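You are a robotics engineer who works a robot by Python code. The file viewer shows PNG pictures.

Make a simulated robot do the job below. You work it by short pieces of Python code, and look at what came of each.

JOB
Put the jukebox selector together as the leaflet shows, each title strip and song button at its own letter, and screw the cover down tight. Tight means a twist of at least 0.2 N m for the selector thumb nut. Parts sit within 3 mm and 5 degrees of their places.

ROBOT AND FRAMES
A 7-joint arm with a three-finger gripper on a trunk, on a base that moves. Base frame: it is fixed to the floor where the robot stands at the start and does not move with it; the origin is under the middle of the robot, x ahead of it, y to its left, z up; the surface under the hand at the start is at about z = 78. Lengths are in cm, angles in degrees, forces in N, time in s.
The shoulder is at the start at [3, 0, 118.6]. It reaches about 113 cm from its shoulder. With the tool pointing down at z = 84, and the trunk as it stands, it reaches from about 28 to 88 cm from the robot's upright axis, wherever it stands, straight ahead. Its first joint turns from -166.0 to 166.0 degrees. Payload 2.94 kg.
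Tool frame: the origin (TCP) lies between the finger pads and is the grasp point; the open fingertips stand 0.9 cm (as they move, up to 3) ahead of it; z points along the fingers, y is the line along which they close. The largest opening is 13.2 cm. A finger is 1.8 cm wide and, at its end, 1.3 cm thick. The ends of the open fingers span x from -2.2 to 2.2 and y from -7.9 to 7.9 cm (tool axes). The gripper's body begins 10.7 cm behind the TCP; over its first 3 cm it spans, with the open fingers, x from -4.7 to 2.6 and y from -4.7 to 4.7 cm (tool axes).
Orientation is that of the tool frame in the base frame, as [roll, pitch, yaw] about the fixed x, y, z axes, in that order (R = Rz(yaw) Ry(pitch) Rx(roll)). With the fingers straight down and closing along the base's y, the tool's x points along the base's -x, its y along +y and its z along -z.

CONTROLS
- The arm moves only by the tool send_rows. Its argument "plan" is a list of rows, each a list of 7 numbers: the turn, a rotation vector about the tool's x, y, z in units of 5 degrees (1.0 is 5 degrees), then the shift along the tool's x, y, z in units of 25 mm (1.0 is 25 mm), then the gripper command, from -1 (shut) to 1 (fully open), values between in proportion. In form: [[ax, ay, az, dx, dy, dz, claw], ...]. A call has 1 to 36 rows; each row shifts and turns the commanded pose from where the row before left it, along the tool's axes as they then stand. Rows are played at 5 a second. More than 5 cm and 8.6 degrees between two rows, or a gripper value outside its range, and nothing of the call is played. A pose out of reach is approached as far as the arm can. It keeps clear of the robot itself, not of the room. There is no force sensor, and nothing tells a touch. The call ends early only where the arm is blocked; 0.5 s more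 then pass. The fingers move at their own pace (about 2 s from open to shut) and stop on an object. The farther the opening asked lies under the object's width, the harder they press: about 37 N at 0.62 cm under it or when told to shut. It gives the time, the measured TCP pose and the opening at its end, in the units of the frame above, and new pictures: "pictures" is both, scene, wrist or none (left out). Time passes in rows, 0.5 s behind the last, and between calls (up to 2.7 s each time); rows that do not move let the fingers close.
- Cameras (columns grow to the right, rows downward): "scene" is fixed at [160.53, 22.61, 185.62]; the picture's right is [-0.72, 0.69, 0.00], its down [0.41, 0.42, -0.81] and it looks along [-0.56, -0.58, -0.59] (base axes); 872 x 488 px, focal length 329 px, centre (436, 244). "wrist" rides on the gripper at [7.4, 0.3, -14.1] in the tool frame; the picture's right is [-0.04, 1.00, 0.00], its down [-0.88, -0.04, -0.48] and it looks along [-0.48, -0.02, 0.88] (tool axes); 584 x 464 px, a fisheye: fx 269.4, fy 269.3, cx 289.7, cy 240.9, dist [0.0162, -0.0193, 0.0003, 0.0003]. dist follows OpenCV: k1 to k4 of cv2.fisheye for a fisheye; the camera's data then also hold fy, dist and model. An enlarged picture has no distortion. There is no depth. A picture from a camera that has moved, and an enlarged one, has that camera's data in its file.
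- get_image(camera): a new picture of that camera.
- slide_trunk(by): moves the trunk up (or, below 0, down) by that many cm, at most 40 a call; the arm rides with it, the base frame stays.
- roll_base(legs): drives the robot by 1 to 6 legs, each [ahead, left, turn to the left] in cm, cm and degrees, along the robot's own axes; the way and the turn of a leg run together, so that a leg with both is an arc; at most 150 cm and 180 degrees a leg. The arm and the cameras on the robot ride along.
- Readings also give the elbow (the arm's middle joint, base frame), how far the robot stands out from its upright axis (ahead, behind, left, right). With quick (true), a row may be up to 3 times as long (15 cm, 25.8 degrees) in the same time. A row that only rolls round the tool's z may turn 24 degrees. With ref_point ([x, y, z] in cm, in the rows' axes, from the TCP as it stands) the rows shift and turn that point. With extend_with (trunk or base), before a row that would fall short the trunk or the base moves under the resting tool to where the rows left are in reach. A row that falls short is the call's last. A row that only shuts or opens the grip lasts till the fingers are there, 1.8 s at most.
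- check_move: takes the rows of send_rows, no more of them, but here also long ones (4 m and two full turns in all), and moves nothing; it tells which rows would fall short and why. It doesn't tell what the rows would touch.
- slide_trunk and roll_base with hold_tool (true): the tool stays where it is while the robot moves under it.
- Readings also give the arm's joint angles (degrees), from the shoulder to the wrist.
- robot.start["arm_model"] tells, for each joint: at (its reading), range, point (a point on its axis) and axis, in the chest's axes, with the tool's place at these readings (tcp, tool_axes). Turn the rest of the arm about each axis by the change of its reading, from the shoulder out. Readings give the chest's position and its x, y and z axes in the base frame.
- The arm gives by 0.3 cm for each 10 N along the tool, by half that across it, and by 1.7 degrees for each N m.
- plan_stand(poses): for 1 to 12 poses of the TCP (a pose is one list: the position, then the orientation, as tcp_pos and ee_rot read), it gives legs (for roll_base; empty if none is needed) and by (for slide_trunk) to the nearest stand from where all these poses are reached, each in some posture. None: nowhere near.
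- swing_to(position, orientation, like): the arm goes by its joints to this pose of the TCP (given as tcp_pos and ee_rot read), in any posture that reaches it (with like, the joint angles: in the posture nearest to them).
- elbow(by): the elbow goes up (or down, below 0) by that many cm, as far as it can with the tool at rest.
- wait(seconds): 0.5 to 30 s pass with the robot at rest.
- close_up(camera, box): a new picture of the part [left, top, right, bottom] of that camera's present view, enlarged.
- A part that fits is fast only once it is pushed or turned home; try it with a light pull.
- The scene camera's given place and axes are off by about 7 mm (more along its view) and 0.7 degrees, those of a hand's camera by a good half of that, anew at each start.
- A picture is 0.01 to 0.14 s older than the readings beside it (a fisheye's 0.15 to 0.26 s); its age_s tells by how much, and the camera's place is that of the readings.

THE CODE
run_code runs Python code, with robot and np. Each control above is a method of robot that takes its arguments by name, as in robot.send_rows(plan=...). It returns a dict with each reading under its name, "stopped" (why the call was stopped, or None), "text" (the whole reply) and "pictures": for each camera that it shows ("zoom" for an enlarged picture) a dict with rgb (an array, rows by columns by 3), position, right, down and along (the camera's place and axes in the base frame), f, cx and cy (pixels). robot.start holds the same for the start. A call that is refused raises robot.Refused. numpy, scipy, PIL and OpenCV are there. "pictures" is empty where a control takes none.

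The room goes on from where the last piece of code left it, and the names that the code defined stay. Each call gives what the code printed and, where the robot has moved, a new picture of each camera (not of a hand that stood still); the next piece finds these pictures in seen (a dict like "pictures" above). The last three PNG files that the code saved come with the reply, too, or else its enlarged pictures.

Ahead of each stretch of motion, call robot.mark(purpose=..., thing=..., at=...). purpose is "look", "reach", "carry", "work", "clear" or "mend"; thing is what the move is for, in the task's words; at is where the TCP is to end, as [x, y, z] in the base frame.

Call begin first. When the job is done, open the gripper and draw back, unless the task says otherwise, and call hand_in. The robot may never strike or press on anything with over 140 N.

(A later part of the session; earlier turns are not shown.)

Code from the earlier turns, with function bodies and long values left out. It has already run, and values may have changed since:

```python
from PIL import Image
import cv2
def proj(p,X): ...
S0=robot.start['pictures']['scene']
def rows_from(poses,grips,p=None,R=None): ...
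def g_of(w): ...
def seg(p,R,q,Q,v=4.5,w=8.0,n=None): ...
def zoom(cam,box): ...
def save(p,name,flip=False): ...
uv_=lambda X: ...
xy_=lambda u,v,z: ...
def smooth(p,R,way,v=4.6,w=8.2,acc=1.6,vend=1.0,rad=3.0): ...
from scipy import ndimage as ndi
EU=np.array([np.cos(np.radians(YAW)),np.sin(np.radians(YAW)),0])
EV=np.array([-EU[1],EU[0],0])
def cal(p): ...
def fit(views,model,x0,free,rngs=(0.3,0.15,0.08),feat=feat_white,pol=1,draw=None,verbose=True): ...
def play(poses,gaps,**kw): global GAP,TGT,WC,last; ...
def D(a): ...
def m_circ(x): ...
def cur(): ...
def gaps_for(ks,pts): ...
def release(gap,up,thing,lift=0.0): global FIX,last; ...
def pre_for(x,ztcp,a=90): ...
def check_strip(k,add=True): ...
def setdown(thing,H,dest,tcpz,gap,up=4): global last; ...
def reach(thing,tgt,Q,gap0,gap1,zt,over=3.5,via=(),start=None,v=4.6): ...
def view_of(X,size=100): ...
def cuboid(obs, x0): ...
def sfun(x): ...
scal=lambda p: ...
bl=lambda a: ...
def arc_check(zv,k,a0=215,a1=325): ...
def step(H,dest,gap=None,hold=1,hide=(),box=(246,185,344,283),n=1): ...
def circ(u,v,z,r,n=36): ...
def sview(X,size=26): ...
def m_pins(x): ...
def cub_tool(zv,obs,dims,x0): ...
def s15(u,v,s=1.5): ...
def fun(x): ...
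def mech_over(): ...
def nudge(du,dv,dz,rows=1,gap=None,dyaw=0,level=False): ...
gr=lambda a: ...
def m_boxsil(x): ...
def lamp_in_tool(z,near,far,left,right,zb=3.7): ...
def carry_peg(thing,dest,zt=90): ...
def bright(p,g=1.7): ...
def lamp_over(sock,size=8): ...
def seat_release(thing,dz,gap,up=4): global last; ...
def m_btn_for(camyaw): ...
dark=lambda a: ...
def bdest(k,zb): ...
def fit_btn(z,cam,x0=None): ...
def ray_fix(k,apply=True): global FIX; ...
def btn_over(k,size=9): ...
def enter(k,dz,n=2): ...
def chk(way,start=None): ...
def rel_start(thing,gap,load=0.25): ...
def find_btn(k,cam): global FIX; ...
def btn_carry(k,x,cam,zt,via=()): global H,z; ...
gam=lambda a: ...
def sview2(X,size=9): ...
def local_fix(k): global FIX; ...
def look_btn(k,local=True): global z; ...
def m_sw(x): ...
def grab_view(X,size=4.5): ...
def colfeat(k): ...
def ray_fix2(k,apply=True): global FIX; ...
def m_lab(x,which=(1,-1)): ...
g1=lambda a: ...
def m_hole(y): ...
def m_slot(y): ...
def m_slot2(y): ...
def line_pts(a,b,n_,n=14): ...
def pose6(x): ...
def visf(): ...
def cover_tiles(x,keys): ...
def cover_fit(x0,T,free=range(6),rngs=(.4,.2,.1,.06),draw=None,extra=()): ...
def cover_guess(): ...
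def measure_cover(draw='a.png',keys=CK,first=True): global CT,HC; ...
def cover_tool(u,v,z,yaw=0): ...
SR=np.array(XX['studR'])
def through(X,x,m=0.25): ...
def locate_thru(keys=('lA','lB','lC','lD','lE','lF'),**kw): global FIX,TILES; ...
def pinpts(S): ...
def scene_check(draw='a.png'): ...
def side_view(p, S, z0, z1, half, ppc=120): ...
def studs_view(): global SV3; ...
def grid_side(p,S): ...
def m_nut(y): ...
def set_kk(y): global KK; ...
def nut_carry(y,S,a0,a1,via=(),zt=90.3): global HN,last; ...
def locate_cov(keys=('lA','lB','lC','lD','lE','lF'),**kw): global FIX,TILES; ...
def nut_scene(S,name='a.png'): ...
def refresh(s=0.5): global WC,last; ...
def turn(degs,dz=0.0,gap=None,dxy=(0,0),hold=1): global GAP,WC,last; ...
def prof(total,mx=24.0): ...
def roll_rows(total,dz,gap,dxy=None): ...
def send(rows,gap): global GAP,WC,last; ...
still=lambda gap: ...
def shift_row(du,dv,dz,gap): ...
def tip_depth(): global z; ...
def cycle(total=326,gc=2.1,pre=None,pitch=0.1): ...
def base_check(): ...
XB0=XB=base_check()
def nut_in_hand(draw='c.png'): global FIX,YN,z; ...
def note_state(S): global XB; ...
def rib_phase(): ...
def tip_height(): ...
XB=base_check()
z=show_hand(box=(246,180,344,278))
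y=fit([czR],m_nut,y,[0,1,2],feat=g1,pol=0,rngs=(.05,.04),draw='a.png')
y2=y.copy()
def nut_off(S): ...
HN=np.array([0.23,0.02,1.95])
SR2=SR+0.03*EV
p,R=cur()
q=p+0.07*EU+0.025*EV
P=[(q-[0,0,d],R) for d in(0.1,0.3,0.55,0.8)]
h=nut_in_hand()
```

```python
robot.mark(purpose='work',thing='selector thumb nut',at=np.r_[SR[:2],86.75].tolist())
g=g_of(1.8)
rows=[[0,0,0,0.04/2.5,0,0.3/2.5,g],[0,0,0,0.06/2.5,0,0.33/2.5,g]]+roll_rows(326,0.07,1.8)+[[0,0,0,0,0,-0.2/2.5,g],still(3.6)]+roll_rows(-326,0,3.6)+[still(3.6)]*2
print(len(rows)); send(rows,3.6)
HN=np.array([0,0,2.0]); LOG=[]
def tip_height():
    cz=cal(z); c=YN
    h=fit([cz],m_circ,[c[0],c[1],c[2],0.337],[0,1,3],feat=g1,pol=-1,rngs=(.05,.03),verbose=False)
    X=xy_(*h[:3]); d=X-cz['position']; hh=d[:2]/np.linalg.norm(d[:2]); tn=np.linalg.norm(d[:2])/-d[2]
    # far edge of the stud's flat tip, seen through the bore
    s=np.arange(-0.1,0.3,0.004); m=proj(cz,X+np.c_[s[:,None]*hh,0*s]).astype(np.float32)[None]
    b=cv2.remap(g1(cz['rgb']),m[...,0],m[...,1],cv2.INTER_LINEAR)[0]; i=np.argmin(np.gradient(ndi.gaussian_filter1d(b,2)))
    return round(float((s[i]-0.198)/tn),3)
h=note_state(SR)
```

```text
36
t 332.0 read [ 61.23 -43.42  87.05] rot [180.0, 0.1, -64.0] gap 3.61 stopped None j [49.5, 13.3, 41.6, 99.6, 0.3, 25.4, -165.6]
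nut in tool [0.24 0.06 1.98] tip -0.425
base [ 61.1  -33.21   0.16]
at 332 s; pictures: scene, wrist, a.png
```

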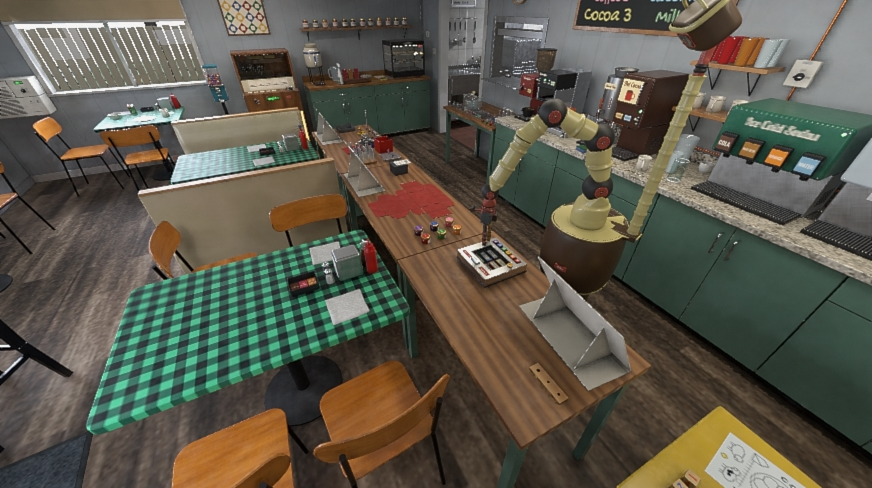

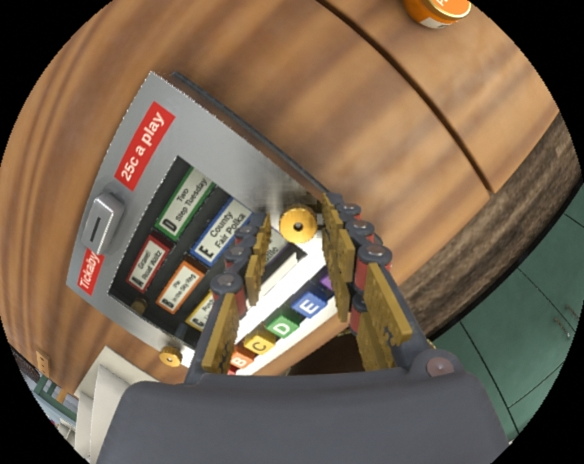

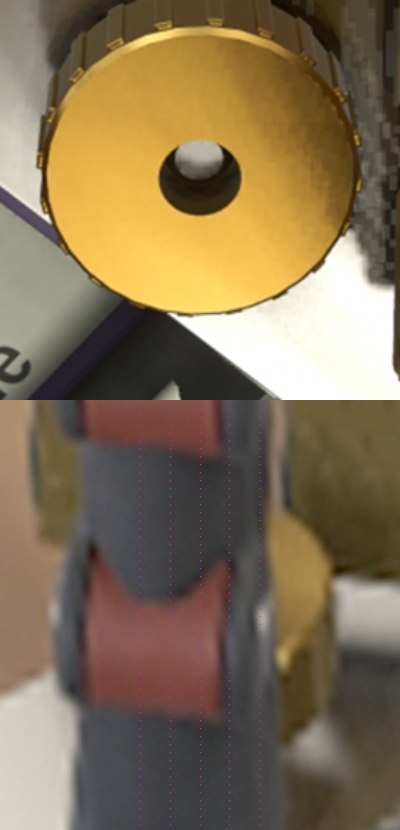

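```python
cycle(330,pre=[0,0,0,0.18/2.5,0.04/2.5,0,g_of(3.6)]); h=note_state(SR)
for i in range(2):
    if np.abs(XB-XB0)[[0,1]].max()>0.3 or abs(XB[3]-XB0[3])>1: print('base moved'); break
    cycle(330); h=note_state(SR)
```

```text
t 339.9 read [ 61.3  -43.64  86.98] rot [180.0, 0.2, -64.0] gap 3.55 stopped None j [49.6, 13.5, 41.8, 98.9, 0.2, 25.8, -165.7]
nut in tool [-0.05 -0.01  2.01] tip -0.302
base [ 61.1  -33.2    0.16]
t 347.7 read [ 61.23 -43.67  86.9 ] rot [-179.9, 0.0, -63.8] gap 3.64 stopped None j [49.8, 13.2, 42.4, 98.7, 0.5, 25.4, -166.4]
nut in tool [-0.09 -0.07  1.88] tip -0.21
base [ 61.1  -33.2    0.17]
t 355.5 read [ 61.4  -43.42  86.67] rot [-180.0, 0.0, -64.0] gap 3.55 stopped None j [49.4, 13.7, 42.1, 98.8, 0.1, 25.3, -165.4]
nut in tool [-0.08  0.08  1.82] tip -0.126
base [ 61.1  -33.2    0.17]
at 356 s; pictures: scene, wrist, a.png
```

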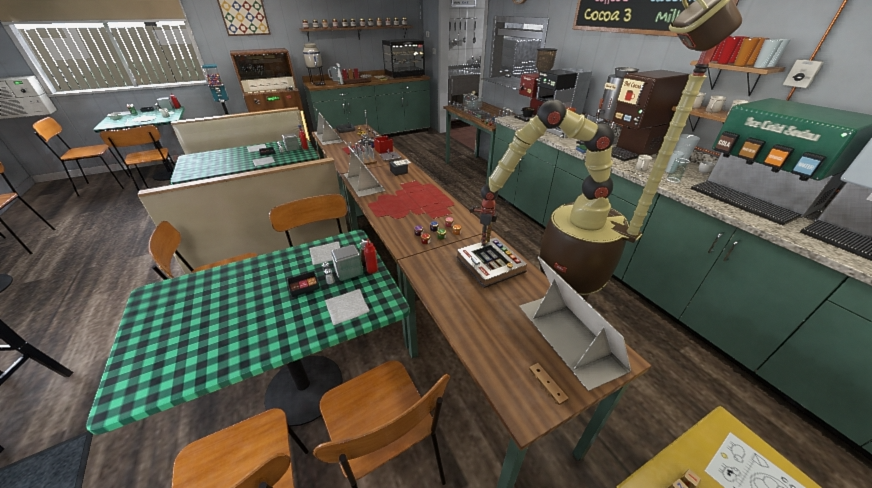

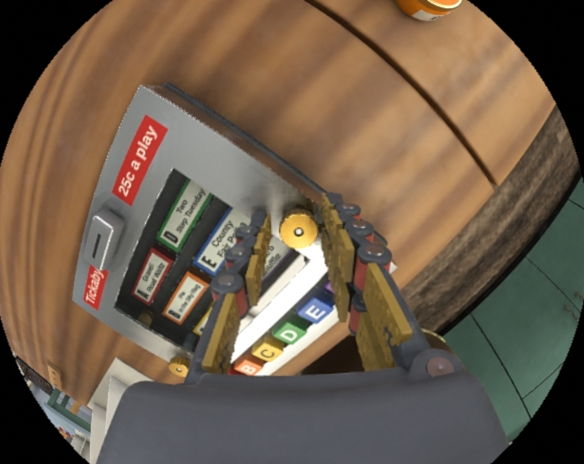

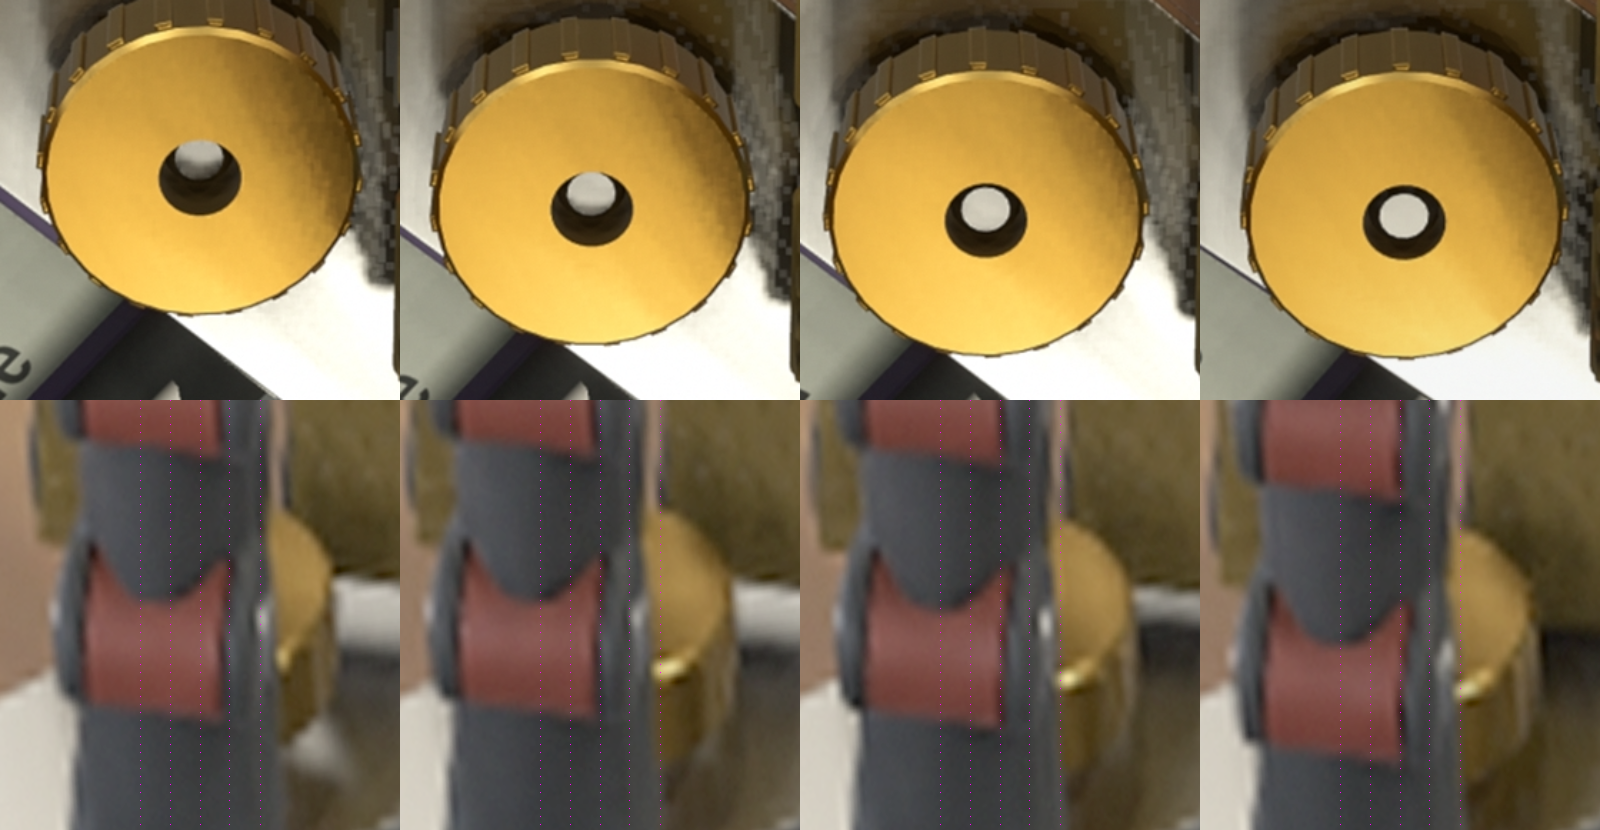

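```python
g=g_of(1.5)
rows=[[0,0,0,-0.08/2.5,0.03/2.5,-0.12/2.5,g_of(3.6)],still(1.5)]+[[0,0,d/5,0,0,0.003/2.5,g] for d in(10,20,23,23,23,23,20,16,14,12,12,12,12,12,10,8,5)]+[still(1.5)]*3
send(rows,1.5)
nut_in_hand(None); print('ribs',rib_phase()); XB=base_check(); z0=z['rgb'].copy(); save(z,'a.png')
```

```text
t 360.6 read [ 61.26 -43.55  86.73] rot [-179.8, 0.0, 40.8] gap 2.42 stopped None j [49.6, 13.3, 42.4, 98.8, 0.3, 25.5, 89.4]
nut in tool [-0.11 -0.05  2.06] tip -0.079
ribs (np.float64(15.9), 3849, np.float64(13.7), 10105)
base [ 61.1  -33.25   0.19]
at 361 s; pictures: scene, wrist, a.png
```

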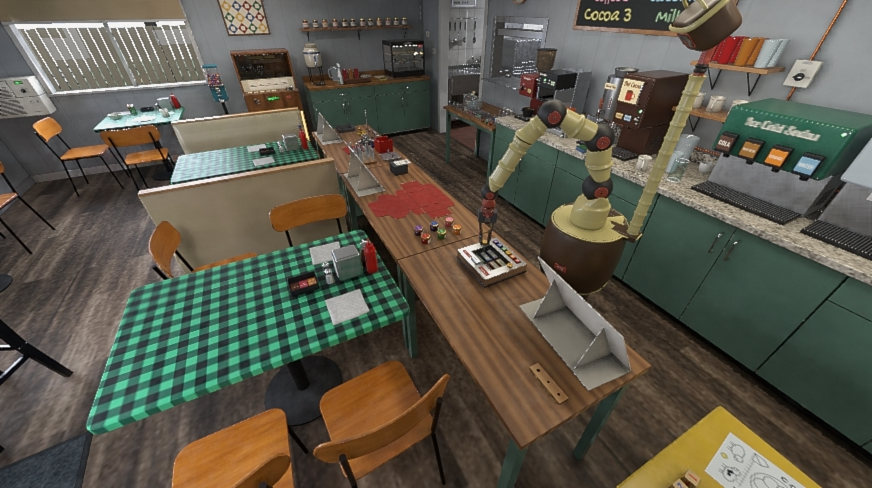

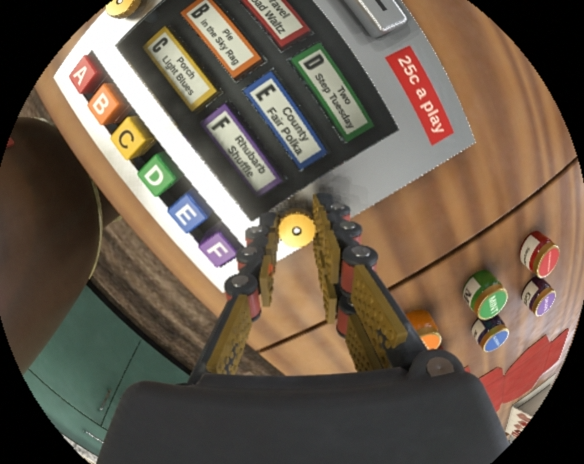

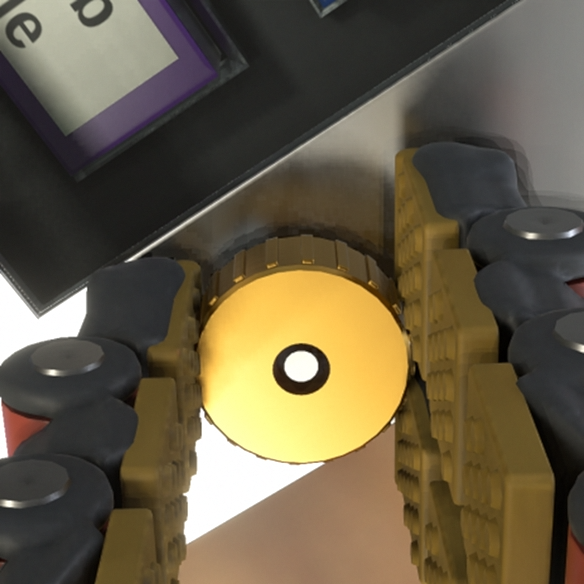

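```python
rows=[[0,0,d/5,0,0,0,g_of(1.5)] for d in(4,8,10,10,10,6,2)]+[still(1.5)]*3
send(rows,1.5)
nut_in_hand(None); print('ribs',rib_phase()); XB=base_check()
Image.fromarray(np.hstack([z0,z['rgb']])).save('a.png')
```

```text
t 362.7 read [ 61.24 -43.63  86.71] rot [180.0, -0.2, -8.7] gap 2.41 stopped None j [49.6, 13.2, 42.3, 99.0, 0.5, 25.1, 138.8]
nut in tool [-0.03 -0.06  1.89] tip -0.08
ribs (np.float64(8.9), 5262, np.float64(8.3), 14539)
base [ 61.09 -33.27   0.23]
at 363 s; pictures: scene, wrist, a.png
```

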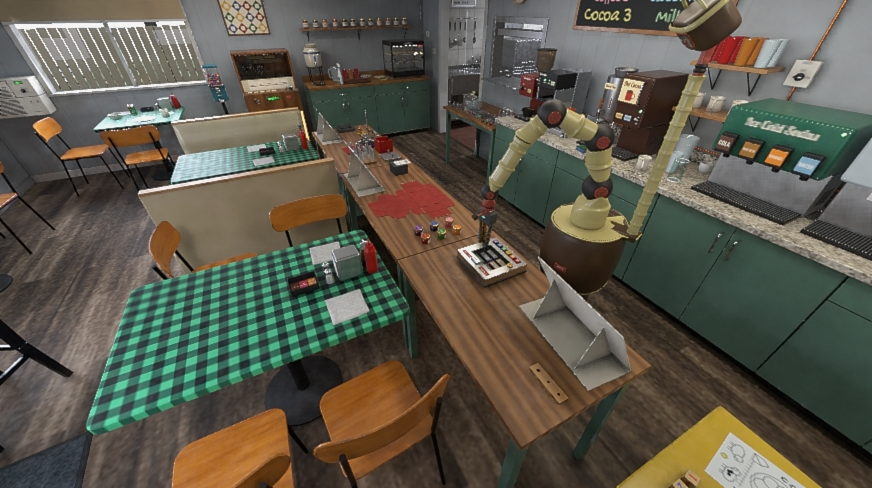

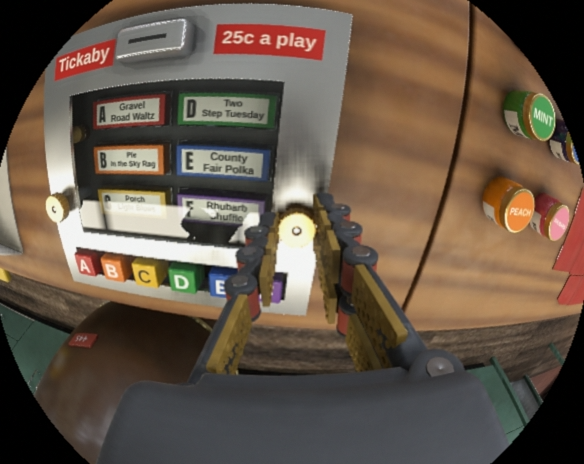

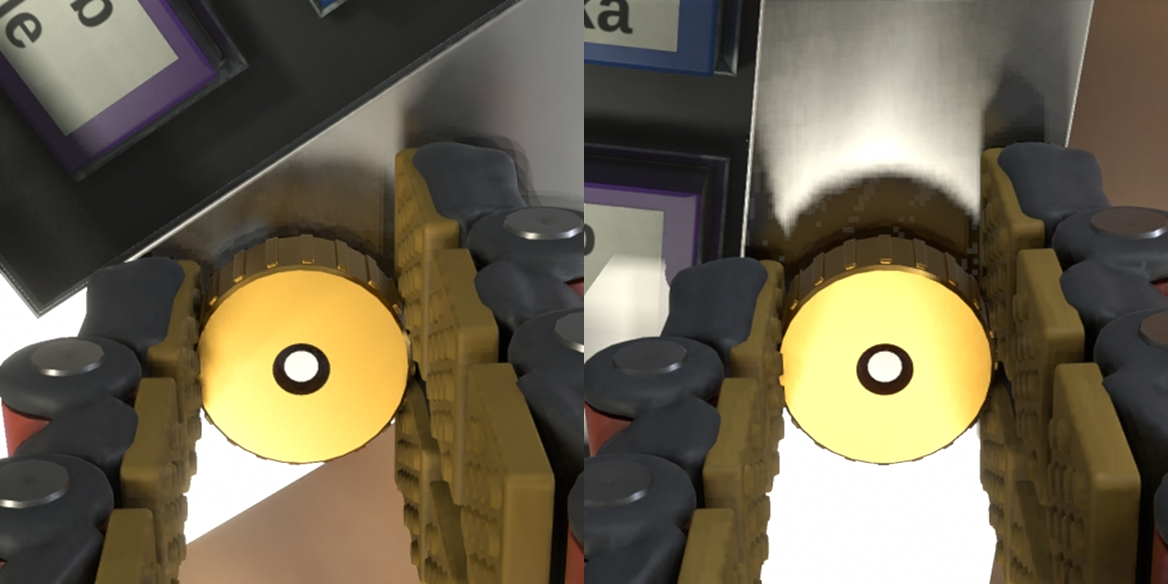

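```python
def tip_px(im):
    a=im.astype(np.float32).mean(2); c=np.array([301,368.])
    out=[]
    for r0,r1,sg in((10,22,-1),(22,34,1)):
        cc=c.copy()
        for it in range(3):
            th=np.radians(np.arange(0,360,5)); rs=np.arange(r0,r1,0.1)
            X=(cc[0]+np.cos(th)[:,None]*rs).astype(np.float32); Y=(cc[1]+0.92*np.sin(th)[:,None]*rs).astype(np.float32)
            pr=cv2.remap(a,X,Y,cv2.INTER_CUBIC); gr=np.maximum(sg*np.gradient(ndi.gaussian_filter1d(pr,3,axis=1),axis=1),0)**3
            r=(gr*rs).sum(1)/gr.sum(1); cc=cc+np.array([2*(r*np.cos(th)).mean(),2*0.92*(r*np.sin(th)).mean()])
        out.append(cc)
    return (out[0]-out[1])
print(np.round(tip_px(z0),3).tolist(),np.round(tip_px(z['rgb']),3).tolist(),'(46 deg more would be +0.45 px)')
```

```text
[-0.092, -2.978] [-0.103, -2.832] (46 deg more would be +0.45 px)
at 363 s; pictures: none, as the robot has not moved
```

```python
FIX=None; p,R=cur(); q=p+np.array([0,0,15.])
robot.mark(purpose='clear',thing='selector thumb nut',at=q.tolist())
P,ks=smooth(p,R,[(q,R)],v=3.5,vend=0.6)
G=[4.0]+[min(13.2,4.0+9.2*max(0,k-0.2)/0.5) for k in ks]
rows=[still(4.0)]+rows_from(P,[min(1,g_of(g)) for g in G[1:]],p,R)+[[0,0,0,0,0,0,1]]
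send(rows,13.2)
sv=sview2(xy_(63,-32,83),52); Image.fromarray(cv2.resize(sv['rgb'],None,fx=1.5,fy=1.5,interpolation=cv2.INTER_CUBIC)).save('a.png')
zz=zoom('wrist',[90,40,390,340]); Image.fromarray(cv2.resize(zz['rgb'],None,fx=1.5,fy=1.5,interpolation=cv2.INTER_CUBIC)).save('b.png')
S1=robot.get_image(camera='scene')['pictures']['scene']
Image.fromarray(np.vstack([cv2.resize(s_['rgb'][170:450,330:680],None,fx=2.2,fy=2.2,interpolation=cv2.INTER_CUBIC) for s_ in(S0,S1)])).save('c.png')
```

```text
t 365.4 read [ 61.38 -43.47 101.92] rot [179.8, 0.0, -9.2] gap 13.2 stopped None j [49.4, 1.2, 33.8, 102.8, 0.0, 42.1, 139.9]
at 365 s; pictures: scene, wrist, a.png, b.png, c.png
```

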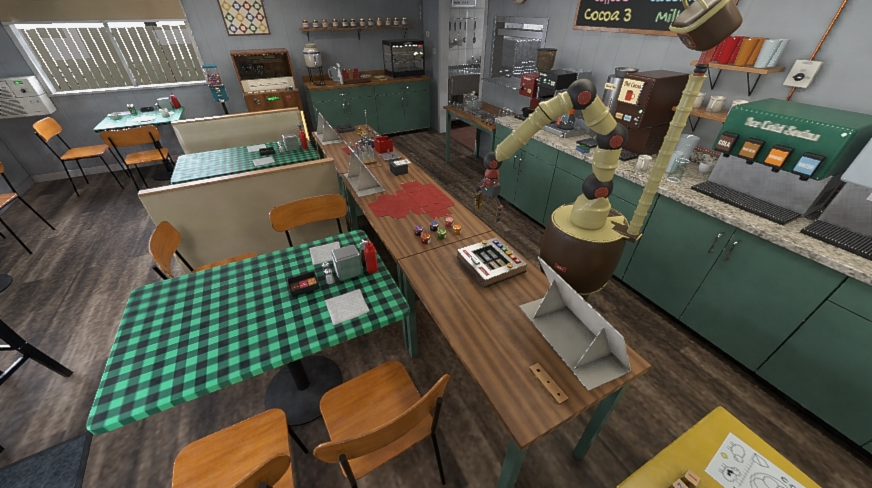

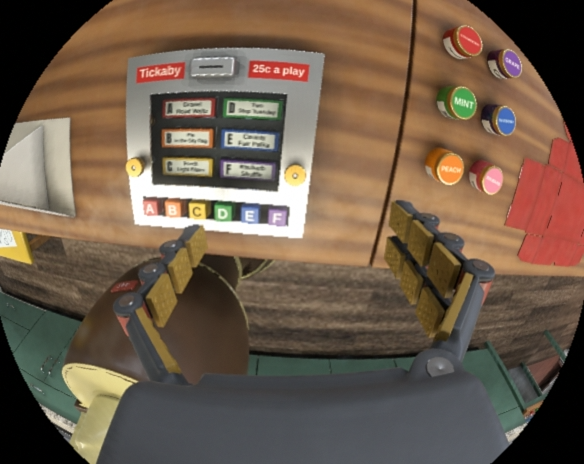

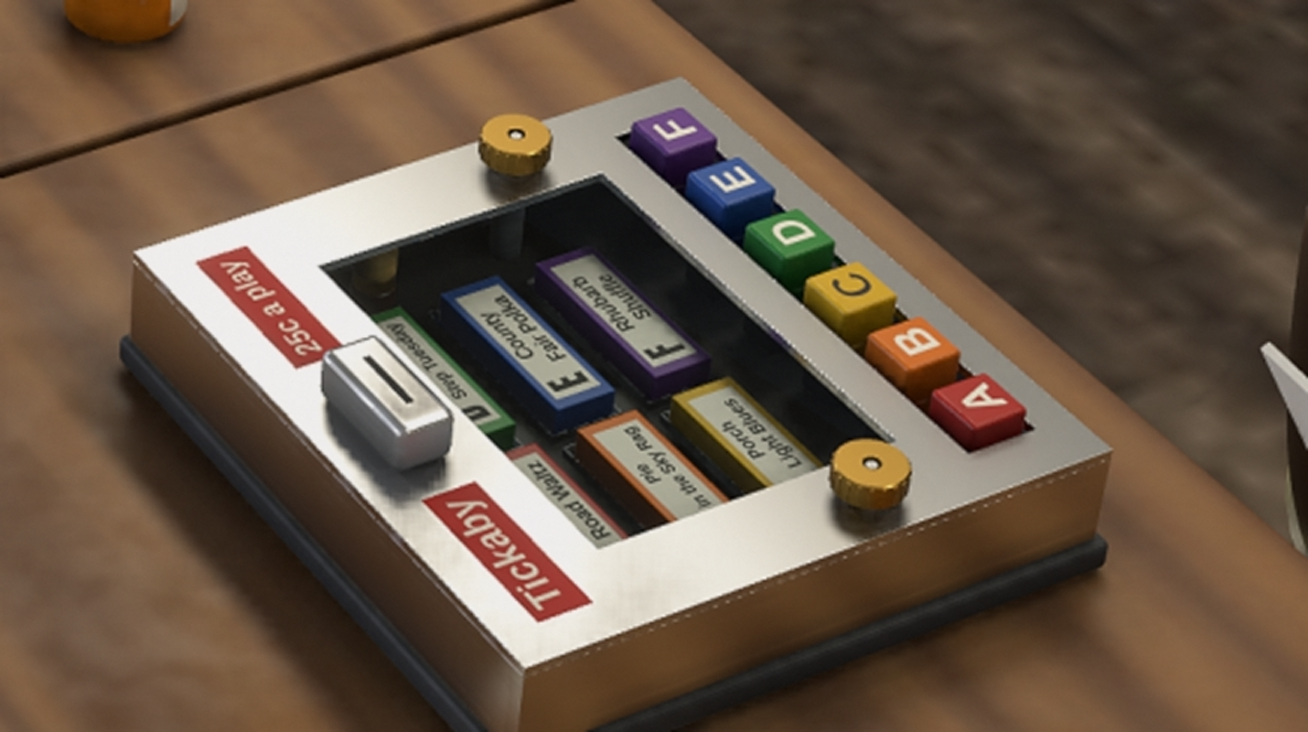

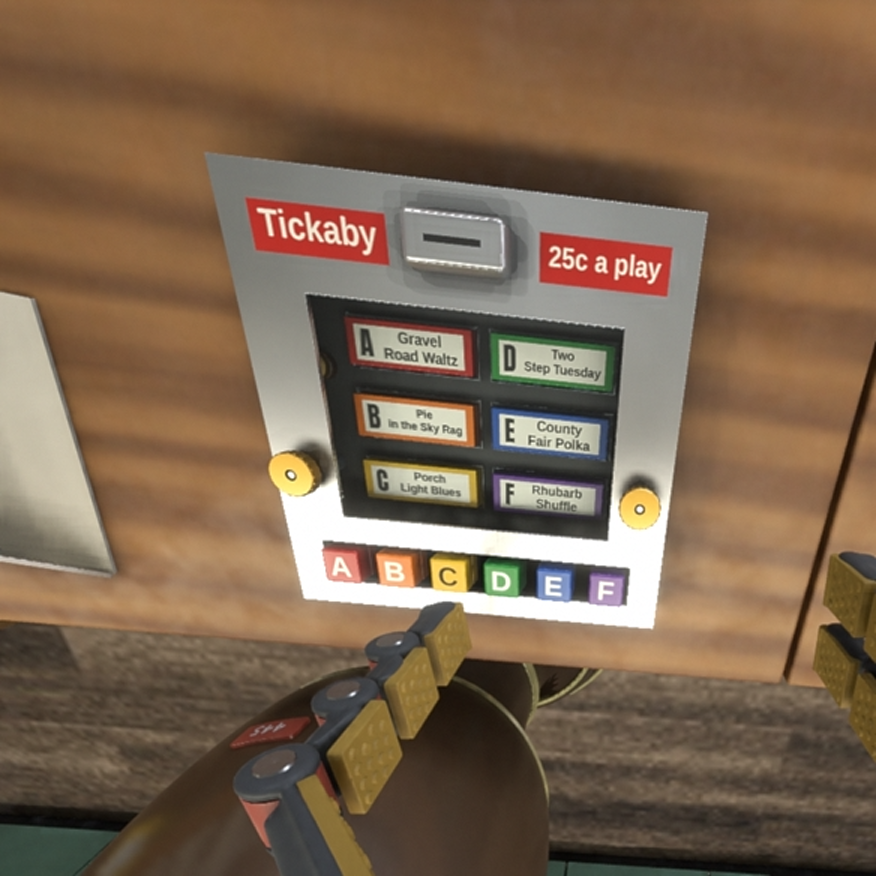

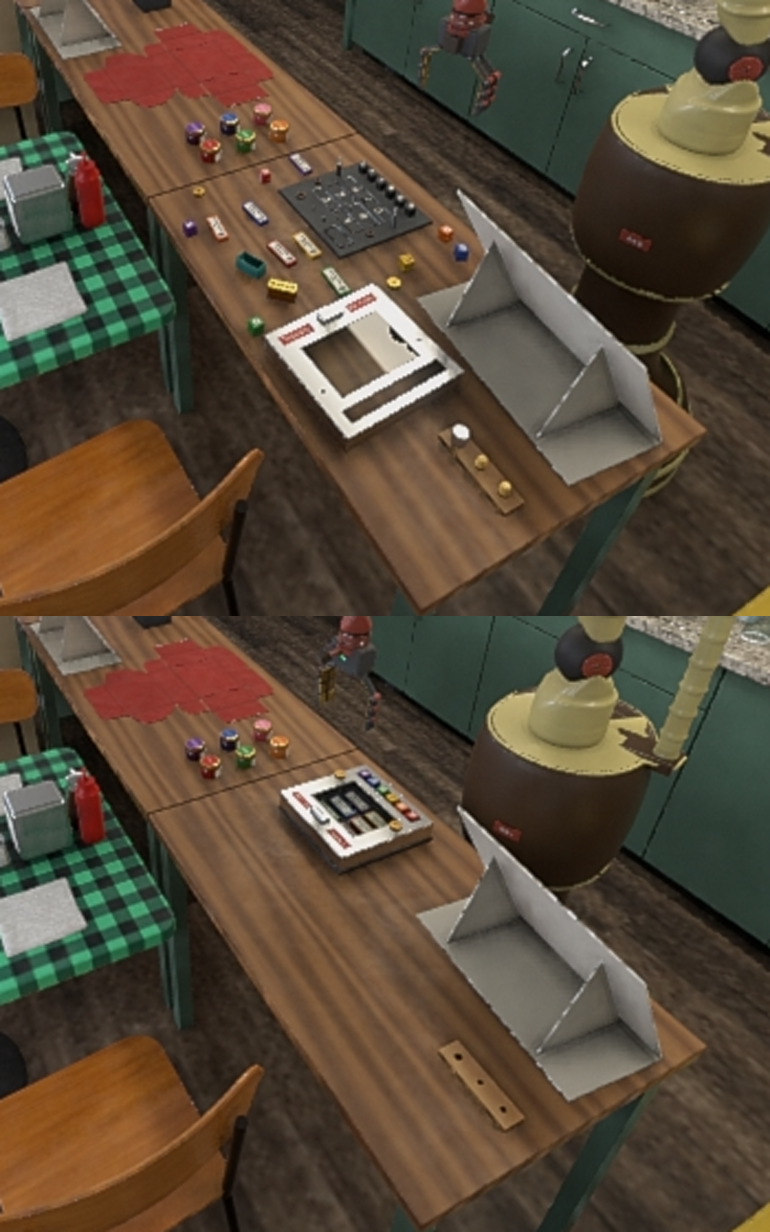

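Request:
hand_in()

```text
Handed in.
```

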